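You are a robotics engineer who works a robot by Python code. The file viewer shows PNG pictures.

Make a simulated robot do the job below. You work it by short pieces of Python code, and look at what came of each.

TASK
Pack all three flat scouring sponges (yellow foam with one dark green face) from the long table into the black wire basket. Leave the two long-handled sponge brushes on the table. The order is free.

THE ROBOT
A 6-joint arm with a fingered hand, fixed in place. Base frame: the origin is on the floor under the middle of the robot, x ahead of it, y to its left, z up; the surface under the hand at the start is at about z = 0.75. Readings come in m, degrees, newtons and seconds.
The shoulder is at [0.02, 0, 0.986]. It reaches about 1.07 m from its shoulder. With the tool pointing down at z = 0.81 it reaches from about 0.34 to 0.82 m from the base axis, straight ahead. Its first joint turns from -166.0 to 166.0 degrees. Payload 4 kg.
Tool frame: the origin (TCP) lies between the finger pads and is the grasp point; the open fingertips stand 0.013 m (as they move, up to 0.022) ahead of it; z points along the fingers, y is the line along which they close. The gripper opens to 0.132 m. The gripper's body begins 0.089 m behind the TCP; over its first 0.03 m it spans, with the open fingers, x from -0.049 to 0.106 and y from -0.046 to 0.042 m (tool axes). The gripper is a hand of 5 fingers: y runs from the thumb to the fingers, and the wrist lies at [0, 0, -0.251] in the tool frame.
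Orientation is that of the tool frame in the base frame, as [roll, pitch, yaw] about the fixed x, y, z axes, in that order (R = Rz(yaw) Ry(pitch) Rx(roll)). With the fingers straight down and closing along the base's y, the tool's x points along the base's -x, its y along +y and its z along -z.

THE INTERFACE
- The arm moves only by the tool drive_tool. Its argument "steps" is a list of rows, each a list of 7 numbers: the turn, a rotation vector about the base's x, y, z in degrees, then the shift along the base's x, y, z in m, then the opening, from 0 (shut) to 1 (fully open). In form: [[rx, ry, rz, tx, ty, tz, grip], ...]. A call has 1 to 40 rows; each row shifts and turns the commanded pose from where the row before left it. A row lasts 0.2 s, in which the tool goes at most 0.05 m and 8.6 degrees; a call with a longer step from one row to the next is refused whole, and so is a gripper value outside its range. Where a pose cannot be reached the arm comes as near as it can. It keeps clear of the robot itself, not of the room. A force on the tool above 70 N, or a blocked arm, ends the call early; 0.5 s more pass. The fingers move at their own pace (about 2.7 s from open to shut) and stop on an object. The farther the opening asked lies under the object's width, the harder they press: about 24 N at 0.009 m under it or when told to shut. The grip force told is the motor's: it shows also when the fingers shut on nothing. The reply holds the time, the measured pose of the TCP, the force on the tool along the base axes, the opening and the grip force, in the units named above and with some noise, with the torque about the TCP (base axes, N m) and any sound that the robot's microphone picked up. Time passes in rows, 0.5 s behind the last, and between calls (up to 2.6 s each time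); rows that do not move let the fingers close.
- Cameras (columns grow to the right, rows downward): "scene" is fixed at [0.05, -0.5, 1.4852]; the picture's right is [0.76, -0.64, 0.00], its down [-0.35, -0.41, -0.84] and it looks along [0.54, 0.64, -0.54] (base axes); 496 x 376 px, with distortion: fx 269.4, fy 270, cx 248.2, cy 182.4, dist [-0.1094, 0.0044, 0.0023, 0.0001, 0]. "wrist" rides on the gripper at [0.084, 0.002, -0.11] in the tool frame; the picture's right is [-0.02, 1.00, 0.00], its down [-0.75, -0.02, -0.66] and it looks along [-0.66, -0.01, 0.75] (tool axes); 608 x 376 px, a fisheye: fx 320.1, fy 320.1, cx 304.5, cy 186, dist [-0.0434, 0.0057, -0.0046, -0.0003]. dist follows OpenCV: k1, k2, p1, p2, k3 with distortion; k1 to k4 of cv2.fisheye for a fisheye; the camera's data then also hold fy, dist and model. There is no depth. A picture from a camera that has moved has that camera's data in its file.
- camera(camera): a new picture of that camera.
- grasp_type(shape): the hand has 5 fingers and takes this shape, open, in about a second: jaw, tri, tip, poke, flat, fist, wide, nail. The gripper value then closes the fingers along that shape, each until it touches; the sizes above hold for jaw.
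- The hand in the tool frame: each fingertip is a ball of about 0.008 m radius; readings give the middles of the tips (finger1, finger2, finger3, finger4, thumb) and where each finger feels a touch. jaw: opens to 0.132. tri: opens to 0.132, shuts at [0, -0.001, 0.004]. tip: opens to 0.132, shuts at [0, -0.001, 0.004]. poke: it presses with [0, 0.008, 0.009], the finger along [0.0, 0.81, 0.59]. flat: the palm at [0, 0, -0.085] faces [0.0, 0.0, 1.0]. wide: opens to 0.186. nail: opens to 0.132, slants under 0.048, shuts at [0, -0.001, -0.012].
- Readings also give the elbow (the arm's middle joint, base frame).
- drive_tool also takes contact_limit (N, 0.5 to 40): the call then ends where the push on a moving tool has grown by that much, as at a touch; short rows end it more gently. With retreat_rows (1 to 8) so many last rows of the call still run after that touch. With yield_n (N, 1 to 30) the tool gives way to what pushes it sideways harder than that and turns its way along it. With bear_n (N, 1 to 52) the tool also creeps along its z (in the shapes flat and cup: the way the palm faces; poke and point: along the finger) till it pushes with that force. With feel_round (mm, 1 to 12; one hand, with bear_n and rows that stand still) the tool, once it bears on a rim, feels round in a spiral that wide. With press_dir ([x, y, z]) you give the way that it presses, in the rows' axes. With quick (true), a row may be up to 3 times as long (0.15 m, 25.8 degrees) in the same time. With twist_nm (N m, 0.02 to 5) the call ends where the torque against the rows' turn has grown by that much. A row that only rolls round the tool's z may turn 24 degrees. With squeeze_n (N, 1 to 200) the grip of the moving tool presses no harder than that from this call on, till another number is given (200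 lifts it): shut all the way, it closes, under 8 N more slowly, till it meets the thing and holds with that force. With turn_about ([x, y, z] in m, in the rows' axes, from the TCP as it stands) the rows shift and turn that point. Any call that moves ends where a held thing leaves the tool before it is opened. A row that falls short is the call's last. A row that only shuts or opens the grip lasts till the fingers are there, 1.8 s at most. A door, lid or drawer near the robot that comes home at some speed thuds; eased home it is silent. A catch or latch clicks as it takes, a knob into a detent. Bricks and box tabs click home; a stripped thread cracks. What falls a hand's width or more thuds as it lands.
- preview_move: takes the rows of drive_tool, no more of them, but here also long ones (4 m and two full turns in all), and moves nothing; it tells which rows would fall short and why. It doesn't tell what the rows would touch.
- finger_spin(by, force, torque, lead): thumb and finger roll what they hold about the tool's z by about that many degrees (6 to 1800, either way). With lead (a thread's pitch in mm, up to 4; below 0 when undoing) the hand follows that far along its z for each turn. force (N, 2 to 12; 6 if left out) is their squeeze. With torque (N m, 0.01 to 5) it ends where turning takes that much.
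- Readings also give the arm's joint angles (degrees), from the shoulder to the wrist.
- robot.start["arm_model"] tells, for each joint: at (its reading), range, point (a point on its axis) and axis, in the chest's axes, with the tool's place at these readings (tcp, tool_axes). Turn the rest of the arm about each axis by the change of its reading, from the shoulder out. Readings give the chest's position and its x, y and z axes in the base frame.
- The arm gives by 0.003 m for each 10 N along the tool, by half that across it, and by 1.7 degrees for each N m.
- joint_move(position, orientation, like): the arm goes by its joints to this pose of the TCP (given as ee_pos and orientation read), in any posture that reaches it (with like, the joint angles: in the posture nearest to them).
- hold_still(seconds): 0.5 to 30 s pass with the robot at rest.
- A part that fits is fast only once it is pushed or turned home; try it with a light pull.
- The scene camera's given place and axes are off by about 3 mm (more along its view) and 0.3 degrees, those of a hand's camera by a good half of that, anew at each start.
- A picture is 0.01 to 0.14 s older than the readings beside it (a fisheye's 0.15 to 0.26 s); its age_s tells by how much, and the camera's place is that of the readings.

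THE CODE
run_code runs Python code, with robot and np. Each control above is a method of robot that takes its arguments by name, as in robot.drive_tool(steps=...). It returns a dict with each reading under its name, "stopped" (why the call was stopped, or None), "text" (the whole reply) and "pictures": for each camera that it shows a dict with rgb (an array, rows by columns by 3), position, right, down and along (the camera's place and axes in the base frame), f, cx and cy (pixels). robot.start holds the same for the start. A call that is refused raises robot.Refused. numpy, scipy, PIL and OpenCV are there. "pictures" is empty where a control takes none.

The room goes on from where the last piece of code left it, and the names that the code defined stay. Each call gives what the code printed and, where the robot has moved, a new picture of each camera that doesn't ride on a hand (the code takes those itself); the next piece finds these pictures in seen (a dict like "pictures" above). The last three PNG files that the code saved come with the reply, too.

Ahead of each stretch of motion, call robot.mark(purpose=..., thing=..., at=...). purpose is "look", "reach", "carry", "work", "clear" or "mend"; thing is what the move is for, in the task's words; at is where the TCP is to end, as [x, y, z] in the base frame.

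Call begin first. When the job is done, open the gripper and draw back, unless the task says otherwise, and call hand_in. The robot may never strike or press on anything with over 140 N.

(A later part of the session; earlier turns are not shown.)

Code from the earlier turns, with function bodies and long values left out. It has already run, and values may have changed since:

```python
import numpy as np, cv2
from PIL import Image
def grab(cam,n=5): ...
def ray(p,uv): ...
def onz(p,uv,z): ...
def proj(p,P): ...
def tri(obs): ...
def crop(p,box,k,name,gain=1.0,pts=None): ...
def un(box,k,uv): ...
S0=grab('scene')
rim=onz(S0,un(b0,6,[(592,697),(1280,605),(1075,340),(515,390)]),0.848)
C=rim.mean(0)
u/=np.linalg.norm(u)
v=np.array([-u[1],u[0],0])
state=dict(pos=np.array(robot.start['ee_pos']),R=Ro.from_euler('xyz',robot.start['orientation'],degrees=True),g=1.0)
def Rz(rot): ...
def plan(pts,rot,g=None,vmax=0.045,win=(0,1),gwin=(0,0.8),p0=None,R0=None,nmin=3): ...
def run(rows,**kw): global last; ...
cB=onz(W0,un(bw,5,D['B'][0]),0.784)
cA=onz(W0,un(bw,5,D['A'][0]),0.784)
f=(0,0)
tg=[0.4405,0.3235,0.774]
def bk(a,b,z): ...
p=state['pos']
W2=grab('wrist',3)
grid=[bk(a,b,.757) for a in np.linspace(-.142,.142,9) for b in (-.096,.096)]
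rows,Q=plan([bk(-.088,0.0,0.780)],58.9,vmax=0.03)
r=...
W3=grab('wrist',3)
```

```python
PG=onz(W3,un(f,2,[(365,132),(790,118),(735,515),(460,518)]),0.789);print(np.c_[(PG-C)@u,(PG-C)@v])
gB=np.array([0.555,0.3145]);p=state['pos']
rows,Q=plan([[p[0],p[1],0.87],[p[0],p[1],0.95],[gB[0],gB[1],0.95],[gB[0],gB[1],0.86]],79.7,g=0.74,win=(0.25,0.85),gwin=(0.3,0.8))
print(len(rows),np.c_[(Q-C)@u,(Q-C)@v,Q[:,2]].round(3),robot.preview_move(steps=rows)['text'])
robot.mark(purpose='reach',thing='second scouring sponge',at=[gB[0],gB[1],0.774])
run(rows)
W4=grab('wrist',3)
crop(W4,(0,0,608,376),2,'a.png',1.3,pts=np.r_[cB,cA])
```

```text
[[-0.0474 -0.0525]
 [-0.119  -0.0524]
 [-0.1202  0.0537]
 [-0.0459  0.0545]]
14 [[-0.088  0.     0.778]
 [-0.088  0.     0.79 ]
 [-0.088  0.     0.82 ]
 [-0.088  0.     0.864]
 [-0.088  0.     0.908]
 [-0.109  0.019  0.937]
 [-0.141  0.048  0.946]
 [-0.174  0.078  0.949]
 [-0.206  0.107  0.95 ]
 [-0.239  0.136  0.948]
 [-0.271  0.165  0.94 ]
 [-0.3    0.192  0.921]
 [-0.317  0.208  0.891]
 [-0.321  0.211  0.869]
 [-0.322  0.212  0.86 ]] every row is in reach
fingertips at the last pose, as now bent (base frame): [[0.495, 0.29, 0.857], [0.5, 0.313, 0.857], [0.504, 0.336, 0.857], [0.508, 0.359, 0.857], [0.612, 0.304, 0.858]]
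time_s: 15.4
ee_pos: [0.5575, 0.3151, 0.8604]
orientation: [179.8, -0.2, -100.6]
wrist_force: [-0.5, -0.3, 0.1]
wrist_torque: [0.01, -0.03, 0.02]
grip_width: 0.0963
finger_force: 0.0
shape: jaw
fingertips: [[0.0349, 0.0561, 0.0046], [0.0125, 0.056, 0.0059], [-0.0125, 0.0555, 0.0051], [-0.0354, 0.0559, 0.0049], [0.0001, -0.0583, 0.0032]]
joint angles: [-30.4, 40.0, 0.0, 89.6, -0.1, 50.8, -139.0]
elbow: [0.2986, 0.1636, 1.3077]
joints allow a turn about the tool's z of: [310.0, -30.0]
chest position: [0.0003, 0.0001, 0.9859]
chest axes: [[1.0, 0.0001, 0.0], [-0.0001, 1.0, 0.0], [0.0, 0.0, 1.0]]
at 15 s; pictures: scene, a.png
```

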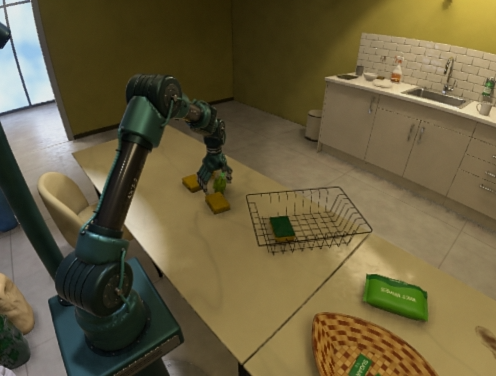

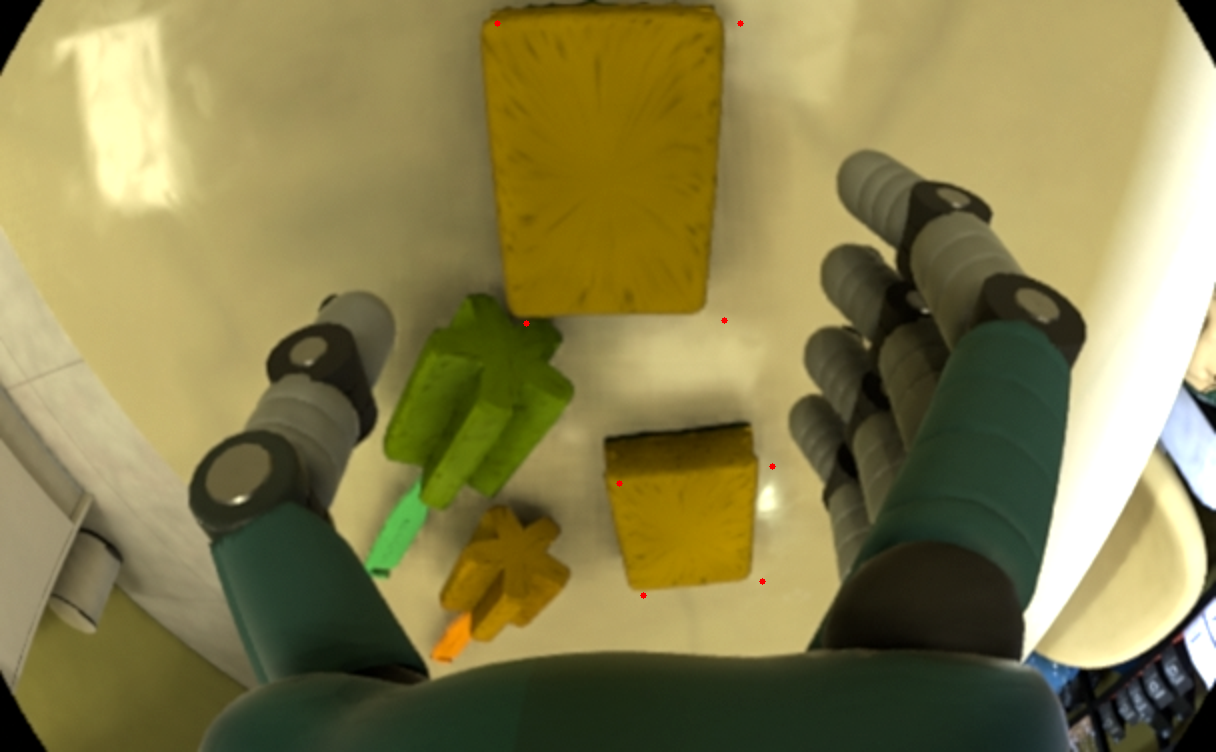

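```python
P=onz(W4,un(f,2,[(482,18),(724,14),(706,314),(508,318)]),0.783);print(P,P.mean(0))
PA=onz(W4,un(f,2,[(607,474),(757,459),(750,579),(629,589)]),0.783);print(PA,PA.mean(0))
rows,Q=plan([[0.5565,0.3135,0.774]],79.7,vmax=0.03)
run(rows)
r=run([[0,0,0,0,0,0,0.38]],squeeze_n=9)
crop(grab('wrist',2),(0,0,608,376),2,'a.png',1.3)
```

```text
[[0.5817 0.2532 0.783 ]
 [0.5127 0.2667 0.783 ]
 [0.5329 0.374  0.783 ]
 [0.6045 0.3607 0.783 ]] [0.5579 0.3137 0.783 ]
[[0.5871 0.4546 0.783 ]
 [0.518  0.4599 0.783 ]
 [0.5252 0.5703 0.783 ]
 [0.5968 0.5626 0.783 ]] [0.5568 0.5119 0.783 ]
time_s: 16.7
ee_pos: [0.5547, 0.3131, 0.7754]
orientation: [179.9, 0.2, -100.1]
wrist_force: [-1.0, -0.1, -0.2]
wrist_torque: [0.0, -0.01, -0.03]
grip_width: 0.0963
finger_force: 0.1
shape: jaw
fingertips: [[0.0349, 0.0561, 0.0046], [0.0125, 0.056, 0.0059], [-0.0125, 0.0555, 0.0051], [-0.0354, 0.0559, 0.0049], [0.0001, -0.0583, 0.0032]]
joint angles: [-30.1, 46.2, 0.0, 93.1, -0.3, 40.6, -139.6]
elbow: [0.3264, 0.1771, 1.2722]
joints allow a turn about the tool's z of: [310.0, -30.0]
chest position: [0.0003, 0.0001, 0.9859]
chest axes: [[1.0, 0.0, 0.0], [0.0, 1.0, 0.0], [0.0, 0.0, 1.0]]
time_s: 18.1
ee_pos: [0.555, 0.3117, 0.7758]
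orientation: [-180.0, 0.3, -100.1]
wrist_force: [-0.2, 0.8, 0.8]
mean force: [-0.16, 0.1, 0.16]
wrist_torque: [-0.02, 0.02, 0.0]
grip_width: 0.0607
finger_force: 8.7
shape: jaw
fingertips: [[0.0345, 0.0346, 0.0054], [0.0118, 0.0359, 0.006], [-0.0123, 0.0347, 0.0051], [-0.0351, 0.0348, 0.0064], [-0.0004, -0.043, 0.0033]]
joint angles: [-30.1, 46.1, 0.0, 93.1, -0.3, 40.6, -139.6]
elbow: [0.3301, 0.1759, 1.2695]
joints allow a turn about the tool's z of: [310.0, -30.0]
chest position: [0.0003, 0.0001, 0.9859]
chest axes: [[1.0, 0.0, 0.0], [0.0, 1.0, 0.0], [0.0, 0.0, 1.0]]
at 18 s; pictures: scene, a.png
```

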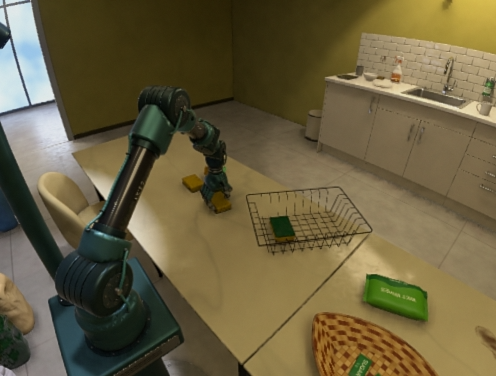

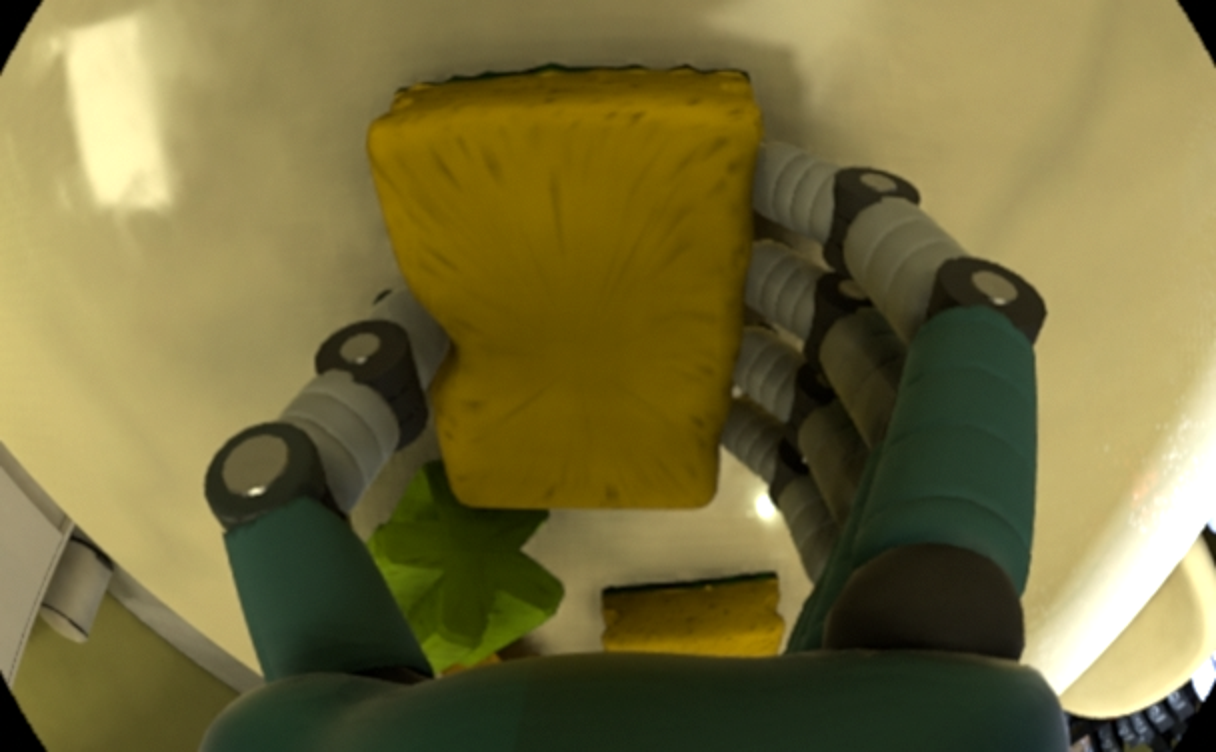

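```python
p=state['pos']
rows,Q=plan([[p[0]-0.002,p[1]-0.004,0.86],[p[0]+0.01,p[1]-0.03,0.945],bk(.085,-0.008,0.945),bk(.085,-0.008,0.865)],58.9,win=(0.2,0.85))
pv=robot.preview_move(steps=rows)['text']
print(len(rows),np.c_[(Q-C)@u,(Q-C)@v,Q[:,2]].round(3),pv)
if pv.startswith('every row'):
    robot.mark(purpose='carry',thing='second scouring sponge',at=bk(.085,-0.008,0.781))
    run(rows)
    W5=grab('wrist',3)
    crop(W5,(0,0,608,376),2,'a.png',1.3,pts=np.r_[grid,rim])
```

```text
17 [[-0.32   0.209  0.776]
 [-0.32   0.208  0.788]
 [-0.319  0.207  0.816]
 [-0.316  0.203  0.858]
 [-0.309  0.197  0.9  ]
 [-0.281  0.182  0.926]
 [-0.245  0.163  0.936]
 [-0.208  0.143  0.941]
 [-0.17   0.124  0.944]
 [-0.133  0.104  0.945]
 [-0.095  0.085  0.945]
 [-0.057  0.065  0.944]
 [-0.02   0.046  0.94 ]
 [ 0.017  0.027  0.932]
 [ 0.052  0.009  0.918]
 [ 0.077 -0.004  0.894]
 [ 0.084 -0.008  0.873]
 [ 0.085 -0.008  0.865]] every row is in reach
fingertips at the last pose, as now bent (base frame): [[0.742, -0.094, 0.859], [0.753, -0.074, 0.858], [0.766, -0.054, 0.859], [0.778, -0.034, 0.858], [0.827, -0.105, 0.861]]
time_s: 21.9
ee_pos: [0.788, -0.0829, 0.862]
orientation: [-179.8, -0.2, -121.2]
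wrist_force: [-0.4, -1.1, -0.9]
wrist_torque: [0.01, 0.01, -0.01]
grip_width: 0.0509
finger_force: 2.7
shape: jaw
fingertips: [[0.0339, 0.0287, 0.0059], [0.012, 0.0302, 0.005], [-0.0117, 0.029, 0.0061], [-0.0351, 0.0289, 0.0056], [0.0006, -0.0408, 0.0037]]
joint angles: [6.0, 61.1, 0.0, 44.4, 0.5, 74.4, -155.4]
elbow: [0.4353, -0.0413, 1.1688]
joints allow a turn about the tool's z of: [330.0, -10.0]
chest position: [0.0003, 0.0001, 0.9859]
chest axes: [[1.0, 0.0, 0.0], [0.0, 1.0, 0.0], [0.0, 0.0, 1.0]]
at 22 s; pictures: scene, a.png
```

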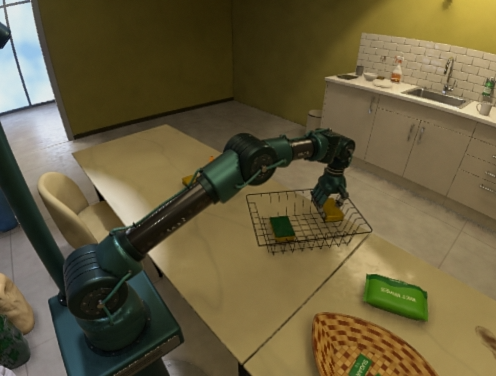

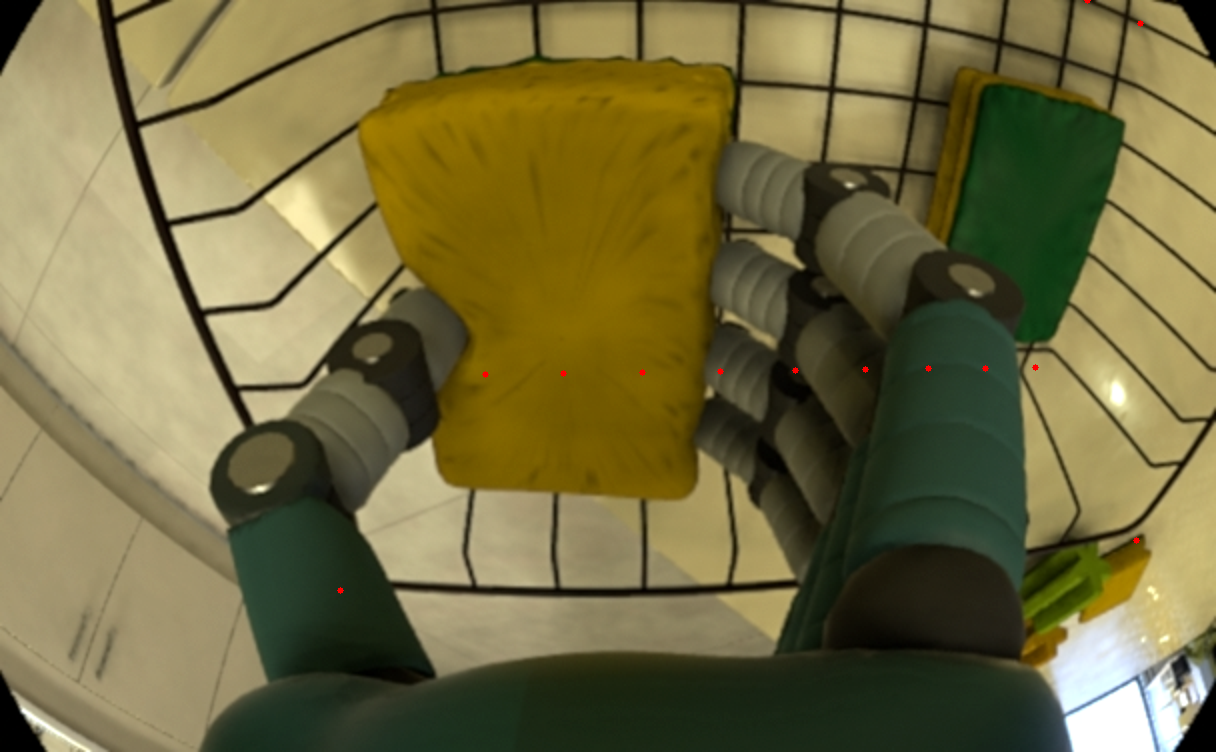

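```python
rows,Q=plan([bk(.084,-0.008,0.782)],58.9,vmax=0.03)
r=run(rows)
if r['stopped'] is None and abs(r['wrist_force'][2])<8:
    robot.mark(purpose='clear',thing='second scouring sponge',at=bk(.084,-0.008,0.782))
    r=run([[0,0,0,0,0,0,0.71]])
W6=grab('wrist',3)
crop(W6,(0,0,608,376),2,'a.png',1.3)
```

```text
time_s: 23.3
ee_pos: [0.7905, -0.0837, 0.7837]
orientation: [-179.7, 0.0, -121.0]
wrist_force: [0.4, -0.1, -0.2]
wrist_torque: [0.02, 0.0, 0.0]
grip_width: 0.0508
finger_force: 2.4
shape: jaw
fingertips: [[0.0339, 0.0287, 0.0059], [0.0117, 0.0288, 0.0055], [-0.0117, 0.029, 0.0061], [-0.0351, 0.0289, 0.0056], [0.0006, -0.0408, 0.0037]]
joint angles: [6.1, 65.3, 0.0, 47.9, 0.4, 66.5, -155.4]
elbow: [0.4509, -0.0469, 1.1362]
joints allow a turn about the tool's z of: [320.0, -10.0]
chest position: [0.0003, 0.0001, 0.9859]
chest axes: [[1.0, 0.0, 0.0], [0.0, 1.0, 0.0], [0.0, 0.0, 1.0]]
time_s: 24.4
ee_pos: [0.7904, -0.0836, 0.7838]
orientation: [179.7, -0.1, -121.1]
wrist_force: [-0.3, -0.2, -0.5]
mean force: [-0.18, 0.07, 0.01]
wrist_torque: [0.02, -0.03, 0.02]
grip_width: 0.0921
finger_force: 0.1
shape: jaw
fingertips: [[0.0351, 0.0548, 0.0049], [0.0114, 0.0542, 0.0049], [-0.0121, 0.0554, 0.0053], [-0.0351, 0.0541, 0.0048], [-0.0002, -0.0568, 0.003]]
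joint angles: [6.3, 65.7, 0.0, 47.1, -0.3, 67.4, -154.9]
elbow: [0.4464, -0.0468, 1.1357]
joints allow a turn about the tool's z of: [320.0, -10.0]
chest position: [0.0003, 0.0001, 0.9859]
chest axes: [[1.0, 0.0, 0.0], [0.0, 1.0, 0.0], [0.0, 0.0, 1.0]]
at 24 s; pictures: scene, a.png
```

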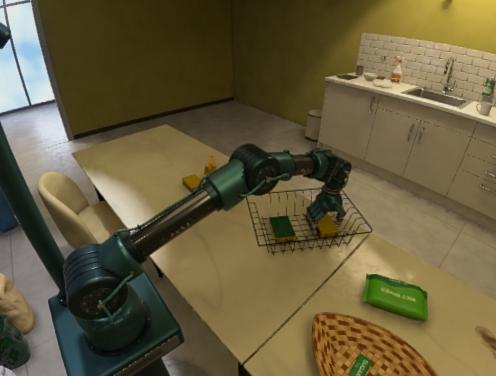

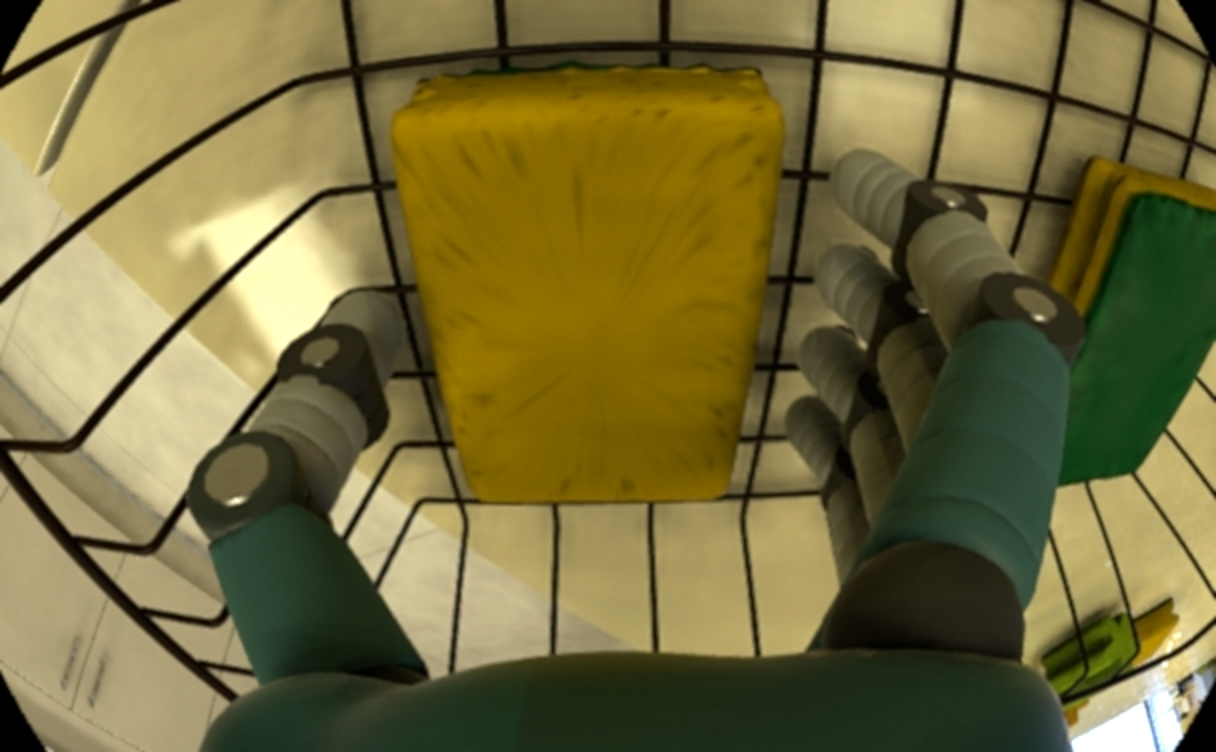

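```python
PB=onz(W6,un(f,2,[(390,112),(785,110),(730,498),(472,500)]),0.789);print(np.c_[(PB-C)@u,(PB-C)@v])
gA=np.array([0.5535,0.517]);p=state['pos']
rows,Q=plan([[p[0],p[1],0.87],[p[0]-0.005,p[1]+0.01,0.945],[gA[0]+0.005,gA[1]-0.01,0.95],[gA[0],gA[1],0.86]],-4,g=1.0,win=(0.18,0.88),gwin=(0.2,0.7),vmax=0.049)
pv=robot.preview_move(steps=rows)['text']
print(len(rows),np.c_[(Q-C)@u,(Q-C)@v,Q[:,2]].round(3),pv)
if pv.startswith('every row'):
    robot.mark(purpose='reach',thing='third scouring sponge',at=[gA[0],gA[1],0.774])
    run(rows)
    W7=grab('wrist',3)
    crop(W7,(0,0,608,376),2,'a.png',1.3,pts=cA)
```

```text
[[ 0.1223 -0.0618]
 [ 0.0536 -0.06  ]
 [ 0.0529  0.0458]
 [ 0.1236  0.0453]]
19 [[ 0.086 -0.008  0.784]
 [ 0.085 -0.008  0.797]
 [ 0.085 -0.008  0.83 ]
 [ 0.083 -0.006  0.879]
 [ 0.07   0.003  0.921]
 [ 0.033  0.032  0.933]
 [-0.005  0.061  0.939]
 [-0.044  0.09   0.943]
 [-0.082  0.12   0.945]
 [-0.121  0.15   0.947]
 [-0.159  0.179  0.947]
 [-0.198  0.209  0.947]
 [-0.236  0.238  0.946]
 [-0.275  0.268  0.944]
 [-0.313  0.297  0.938]
 [-0.351  0.326  0.929]
 [-0.387  0.354  0.914]
 [-0.415  0.375  0.891]
 [-0.426  0.383  0.869]
 [-0.428  0.384  0.86 ]] every row is in reach
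fingertips at the last pose, as now bent (base frame): [[0.523, 0.576, 0.855], [0.546, 0.574, 0.855], [0.569, 0.572, 0.855], [0.592, 0.571, 0.855], [0.55, 0.462, 0.858]]
time_s: 28.7
ee_pos: [0.5545, 0.5174, 0.8584]
orientation: [-179.7, 0.2, 176.0]
wrist_force: [-0.4, 0.1, -0.6]
wrist_torque: [0.01, 0.0, -0.02]
grip_width: 0.1319
finger_force: 0.1
shape: jaw
fingertips: [[0.0355, 0.0738, 0.0051], [0.0124, 0.0742, 0.005], [-0.0127, 0.0743, 0.0053], [-0.0352, 0.0731, 0.0045], [-0.0001, -0.0756, 0.0035]]
joint angles: [-44.3, 55.8, 0.0, 56.4, 0.8, 67.9, -42.4]
elbow: [0.3033, 0.2801, 1.208]
joints allow a turn about the tool's z of: [210.0, -130.0]
chest position: [0.0003, 0.0001, 0.9859]
chest axes: [[1.0, 0.0001, 0.0], [-0.0001, 1.0, 0.0], [0.0, 0.0, 1.0]]
at 29 s; pictures: scene, a.png
```

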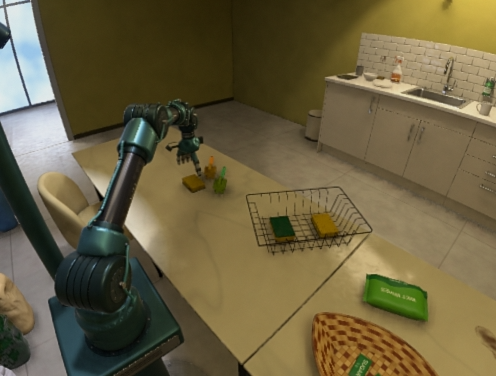

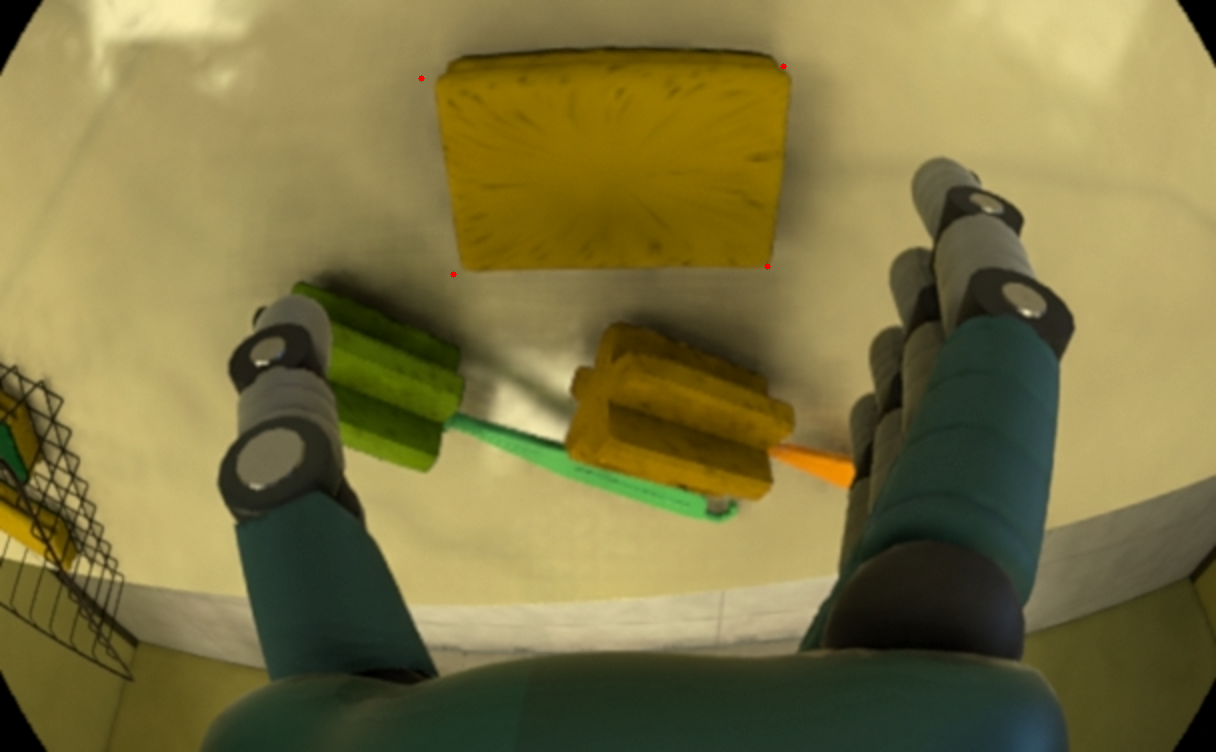

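```python
P=onz(W7,un(f,2,[(434,78),(792,74),(772,267),(461,271)]),0.783);print(P,P.mean(0))
c=P.mean(0)
tg=[0.5535,float((c[1]+0.5175)/2+0.001),0.774];print(tg)
rows,Q=plan([tg],-4,vmax=0.03)
r=run(rows,contact_limit=8) if False else run(rows)
if abs(r['wrist_force'][2])<3:
    r=run([[0,0,0,0,0,0,0.66]],squeeze_n=9)
crop(grab('wrist',2),(0,0,608,376),2,'a.png',1.3)
```

```text
[[0.5118 0.4697 0.783 ]
 [0.5201 0.5771 0.783 ]
 [0.5902 0.5726 0.783 ]
 [0.5822 0.4639 0.783 ]] [0.5511 0.5208 0.783 ]
[0.5535, 0.5201624423239538, 0.774]
time_s: 30.1
ee_pos: [0.5528, 0.5231, 0.7754]
orientation: [180.0, -0.3, 175.9]
wrist_force: [-0.1, 0.0, 0.2]
wrist_torque: [-0.03, -0.01, 0.01]
grip_width: 0.1319
finger_force: 0.0
shape: jaw
fingertips: [[0.0355, 0.0738, 0.0051], [0.0124, 0.0742, 0.005], [-0.0127, 0.0743, 0.0053], [-0.0352, 0.0731, 0.0045], [-0.0001, -0.0756, 0.0035]]
joint angles: [-44.3, 61.0, 0.0, 59.1, -0.4, 60.1, -41.3]
elbow: [0.3188, 0.2939, 1.1738]
joints allow a turn about the tool's z of: [210.0, -130.0]
chest position: [0.0003, 0.0001, 0.9859]
chest axes: [[1.0, 0.0, 0.0], [0.0, 1.0, 0.0], [0.0, 0.0, 1.0]]
time_s: 31.5
ee_pos: [0.553, 0.5231, 0.7759]
orientation: [180.0, -0.3, 175.9]
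wrist_force: [-0.1, 0.2, 0.8]
mean force: [0.06, -0.28, 0.33]
wrist_torque: [-0.03, -0.03, 0.06]
grip_width: 0.0944
finger_force: 8.8
shape: jaw
fingertips: [[0.0348, 0.0509, 0.0053], [0.0122, 0.0542, 0.005], [-0.0125, 0.0544, 0.0049], [-0.0348, 0.0529, 0.0052], [0.0006, -0.0629, 0.0028]]
joint angles: [-44.3, 61.0, 0.0, 59.0, -0.4, 60.2, -41.3]
elbow: [0.3203, 0.2925, 1.1685]
joints allow a turn about the tool's z of: [210.0, -130.0]
chest position: [0.0003, 0.0001, 0.9859]
chest axes: [[1.0, 0.0, 0.0], [0.0, 1.0, 0.0], [0.0, 0.0, 1.0]]
at 32 s; pictures: scene, a.png
```

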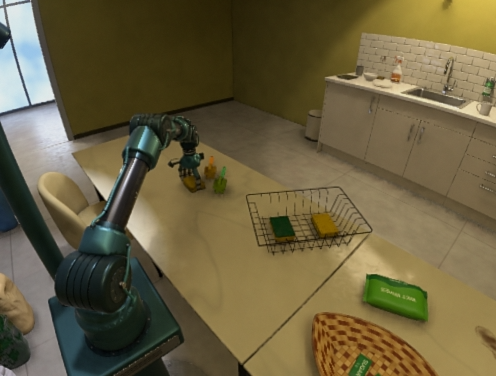

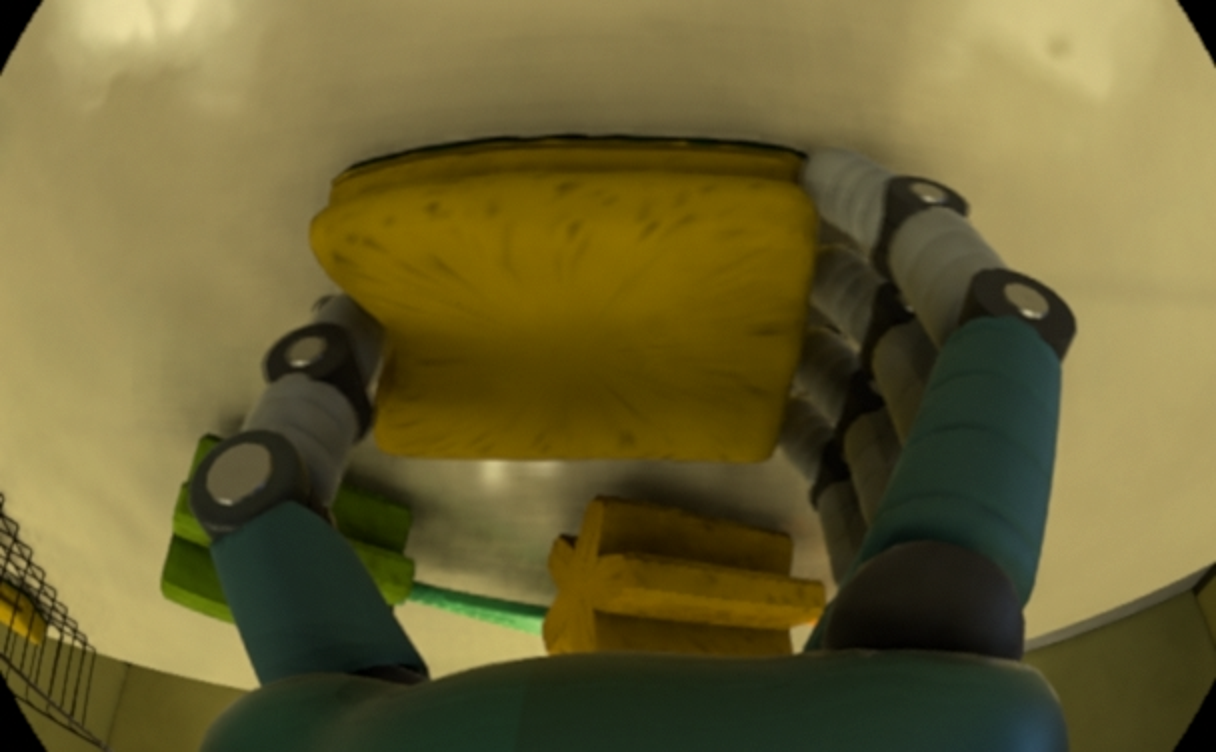

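```python
p=state['pos']
rows,Q=plan([[p[0]-0.002,p[1],0.86],[p[0]+0.005,p[1]-0.03,0.945],bk(.005,0.004,0.95),bk(.005,0.004,0.865)],-31.1,win=(0.15,0.85))
pv=robot.preview_move(steps=rows)['text']
print(len(rows),np.c_[(Q-C)@u,(Q-C)@v,Q[:,2]].round(3),pv)
if pv.startswith('every row'):
    robot.mark(purpose='carry',thing='third scouring sponge',at=bk(.005,0.004,0.782))
    run(rows)
    W8=grab('wrist',3)
    crop(W8,(0,0,608,376),2,'a.png',1.3,pts=np.r_[PG,PB])
```

```text
19 [[-0.431  0.389  0.776]
 [-0.431  0.389  0.788]
 [-0.431  0.388  0.819]
 [-0.429  0.384  0.863]
 [-0.421  0.376  0.906]
 [-0.392  0.35   0.927]
 [-0.359  0.321  0.936]
 [-0.326  0.292  0.941]
 [-0.293  0.263  0.944]
 [-0.259  0.234  0.946]
 [-0.226  0.204  0.947]
 [-0.192  0.175  0.948]
 [-0.158  0.146  0.947]
 [-0.125  0.117  0.945]
 [-0.091  0.088  0.94 ]
 [-0.058  0.059  0.932]
 [-0.026  0.031  0.918]
 [-0.003  0.011  0.895]
 [ 0.004  0.005  0.874]
 [ 0.005  0.004  0.865]] every row is in reach
fingertips at the last pose, as now bent (base frame): [[0.721, 0.023, 0.86], [0.743, 0.015, 0.86], [0.763, 0.002, 0.86], [0.782, -0.011, 0.86], [0.698, -0.083, 0.861]]
time_s: 36.2
ee_pos: [0.7269, -0.0345, 0.8654]
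orientation: [179.9, 0.3, 149.1]
wrist_force: [-0.5, -0.3, 0.2]
wrist_torque: [0.0, -0.02, -0.01]
grip_width: 0.0757
finger_force: 0.7
shape: jaw
fingertips: [[0.0352, 0.0407, 0.0048], [0.0118, 0.0444, 0.0046], [-0.0124, 0.0441, 0.0056], [-0.0346, 0.0429, 0.0055], [0.0004, -0.0558, 0.0021]]
joint angles: [2.7, 49.6, 0.0, 68.5, 0.2, 61.5, -61.8]
elbow: [0.3892, -0.0199, 1.2482]
joints allow a turn about the tool's z of: [230.0, -110.0]
chest position: [0.0003, 0.0001, 0.9859]
chest axes: [[1.0, -0.0001, 0.0], [0.0001, 1.0, 0.0], [0.0, 0.0, 1.0]]
at 36 s; pictures: scene, a.png
```

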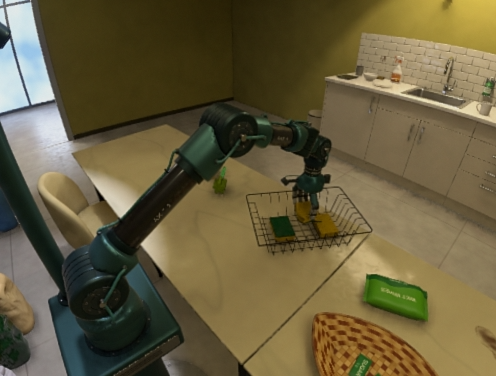

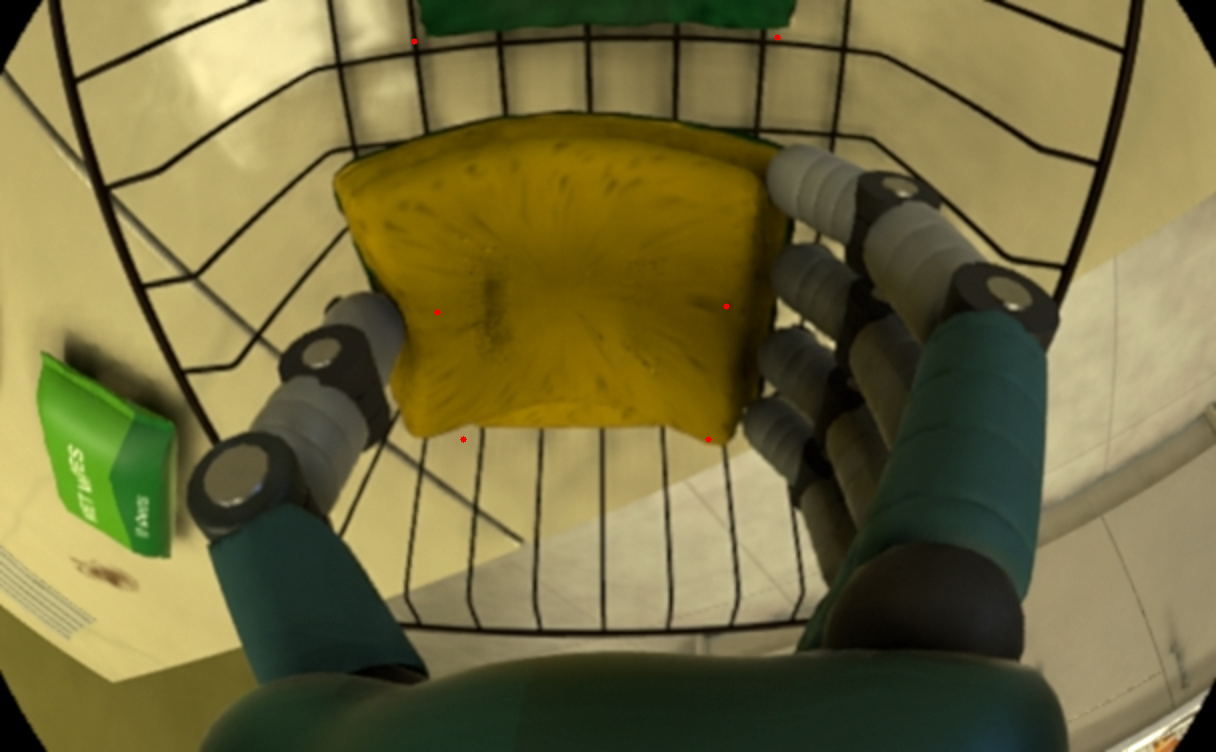

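```python
rows,Q=plan([bk(.003,0.004,0.793)],-31.1,vmax=0.025)
r=run(rows)
crop(grab('wrist',1),(0,0,608,376),2,'b.png',1.3)
if r['stopped'] is None and abs(r['wrist_force'][2])<10:
    robot.mark(purpose='clear',thing='third scouring sponge',at=bk(.003,0.004,0.793))
    r=run([[0,0,0,0,0,0,1.0]])
W9=grab('wrist',3)
crop(W9,(0,0,608,376),2,'a.png',1.3)
```

```text
time_s: 37.5
ee_pos: [0.7276, -0.0318, 0.7922]
orientation: [179.9, -0.2, 149.0]
wrist_force: [0.9, 0.6, 1.3]
wrist_torque: [0.02, -0.03, -0.04]
grip_width: 0.0758
finger_force: 0.4
shape: jaw
fingertips: [[0.0352, 0.0407, 0.0048], [0.0118, 0.0444, 0.0046], [-0.012, 0.0455, 0.0042], [-0.0346, 0.0429, 0.0055], [0.0002, -0.0567, 0.0016]]
joint angles: [2.6, 54.3, 0.0, 71.0, -0.3, 54.7, -61.2]
elbow: [0.4119, -0.0162, 1.2185]
joints allow a turn about the tool's z of: [230.0, -110.0]
chest position: [0.0003, 0.0001, 0.9859]
chest axes: [[1.0, 0.0, 0.0], [0.0, 1.0, 0.0], [0.0, 0.0, 1.0]]
time_s: 38.7
ee_pos: [0.7276, -0.0319, 0.7921]
orientation: [179.9, -0.2, 149.0]
wrist_force: [-0.7, -0.8, -0.7]
mean force: [0.27, 0.03, 0.38]
wrist_torque: [-0.02, 0.01, 0.0]
grip_width: 0.1315
finger_force: 0.0
shape: jaw
fingertips: [[0.0349, 0.0741, 0.005], [0.0117, 0.0747, 0.0053], [-0.0118, 0.0732, 0.0046], [-0.0345, 0.0731, 0.0051], [-0.0002, -0.0755, 0.003]]
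joint angles: [2.6, 54.3, 0.0, 71.1, -0.3, 54.7, -61.3]
elbow: [0.4119, -0.0162, 1.2185]
joints allow a turn about the tool's z of: [230.0, -110.0]
chest position: [0.0003, 0.0001, 0.9859]
chest axes: [[1.0, 0.0, 0.0], [0.0, 1.0, 0.0], [0.0, 0.0, 1.0]]
at 39 s; pictures: scene, b.png, a.png
```

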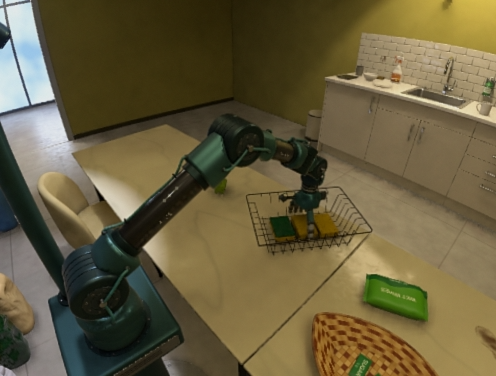

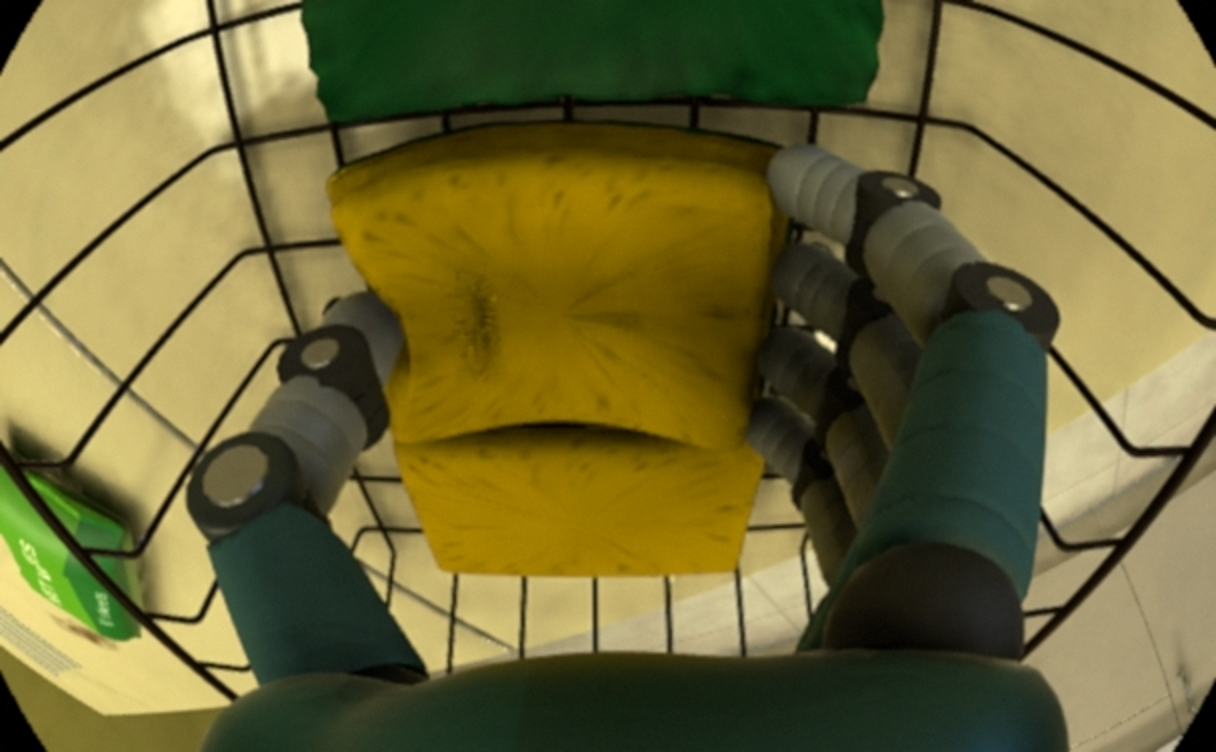

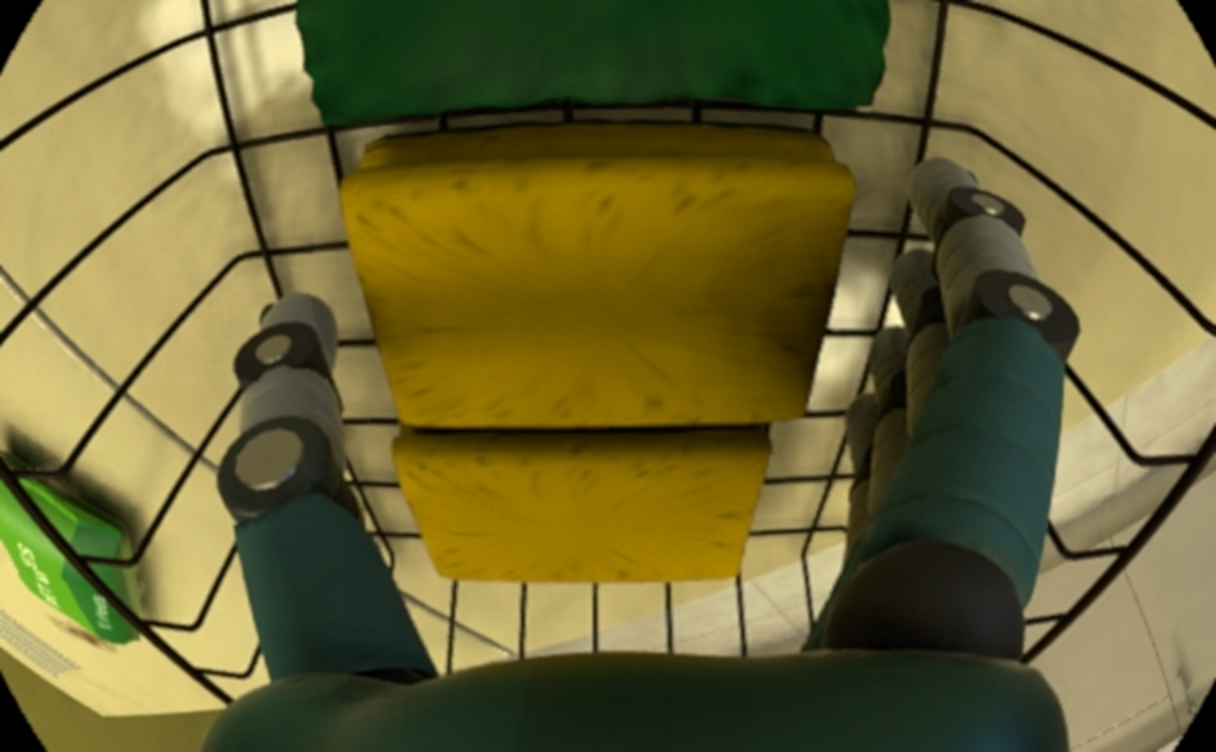

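```python
p=state['pos'];end=[p[0]-0.07,p[1],1.0]
rows,Q=plan([[p[0],p[1],0.95],end],-31.1)
robot.mark(purpose='clear',thing='black wire basket',at=end)
run(rows)
S1=grab('scene');WA=grab('wrist',3)
a=np.hstack([S0['rgb'][130:280,160:390],S1['rgb'][130:280,160:390]])
Image.fromarray(np.clip(a*1.4,0,255).astype(np.uint8)).resize((1610,525),Image.BICUBIC).save('a.png')
crop(WA,(0,0,608,376),2,'b.png',1.2)
```

```text
time_s: 40.7
ee_pos: [0.6558, -0.0303, 1.0007]
orientation: [-179.8, 0.1, 148.5]
wrist_force: [0.2, -0.2, 0.3]
wrist_torque: [-0.01, 0.02, 0.03]
grip_width: 0.1317
finger_force: 0.2
shape: jaw
fingertips: [[0.0349, 0.0741, 0.005], [0.0116, 0.0745, 0.0051], [-0.0118, 0.0732, 0.0046], [-0.0345, 0.0731, 0.0051], [-0.0002, -0.0755, 0.003]]
joint angles: [2.5, 34.0, 0.0, 76.7, 0.6, 69.4, -61.6]
elbow: [0.3109, -0.0105, 1.3421]
joints allow a turn about the tool's z of: [230.0, -110.0]
chest position: [0.0003, 0.0001, 0.9859]
chest axes: [[1.0, 0.0, 0.0], [0.0, 1.0, 0.0], [0.0, 0.0, 1.0]]
at 41 s; pictures: scene, a.png, b.png
```

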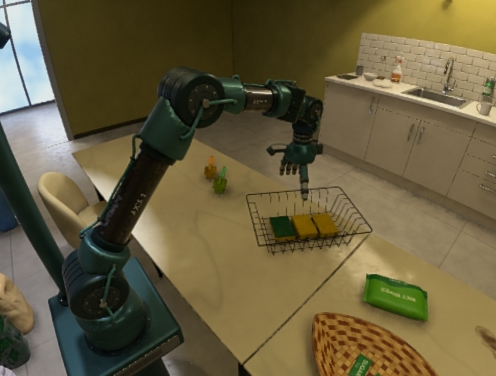

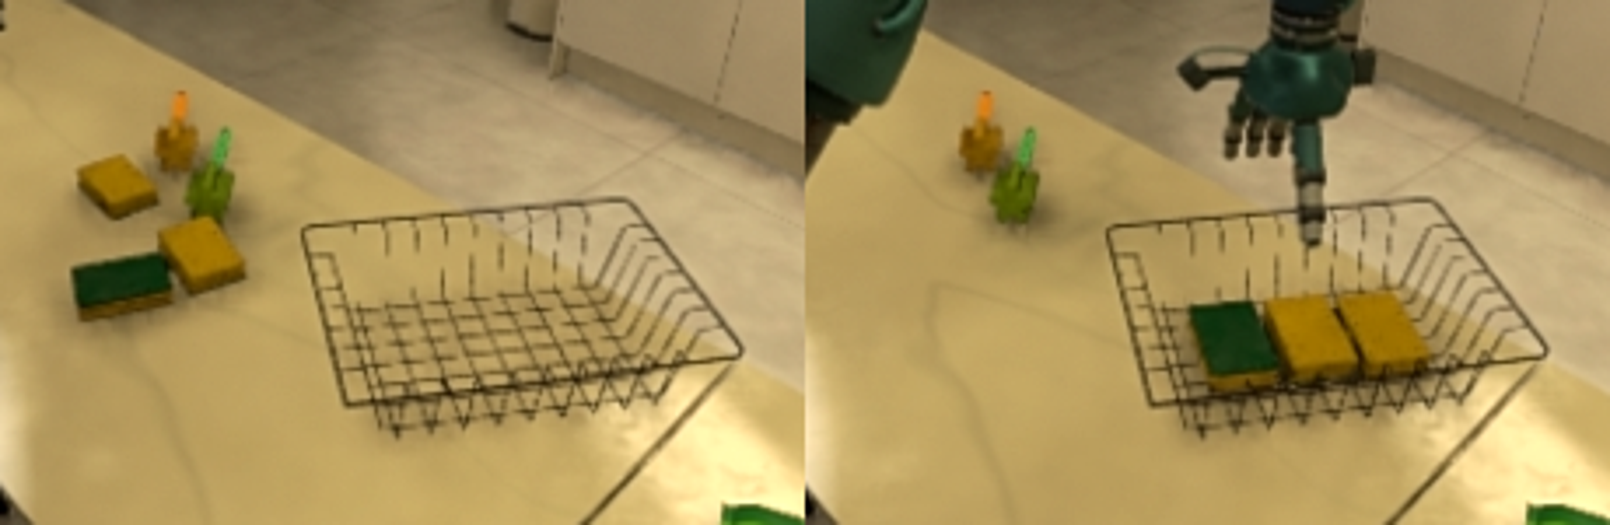

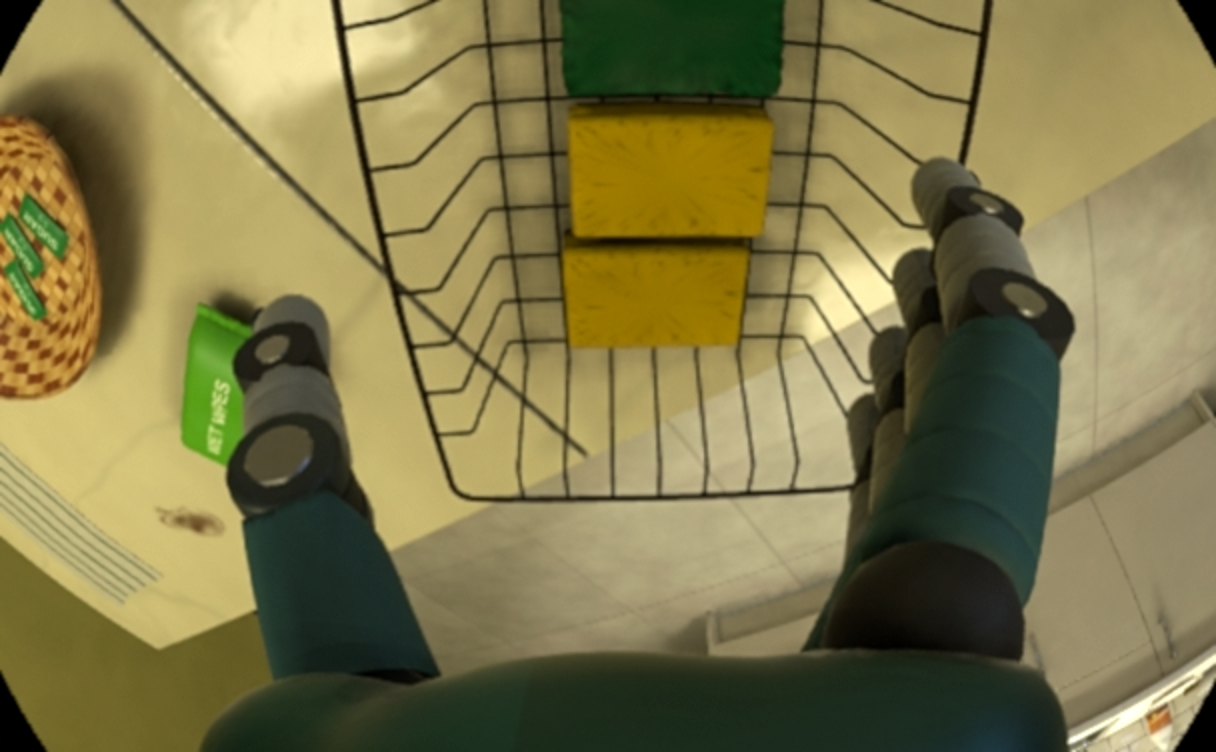

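Request:
hand_in()

```text
Handed in.
```

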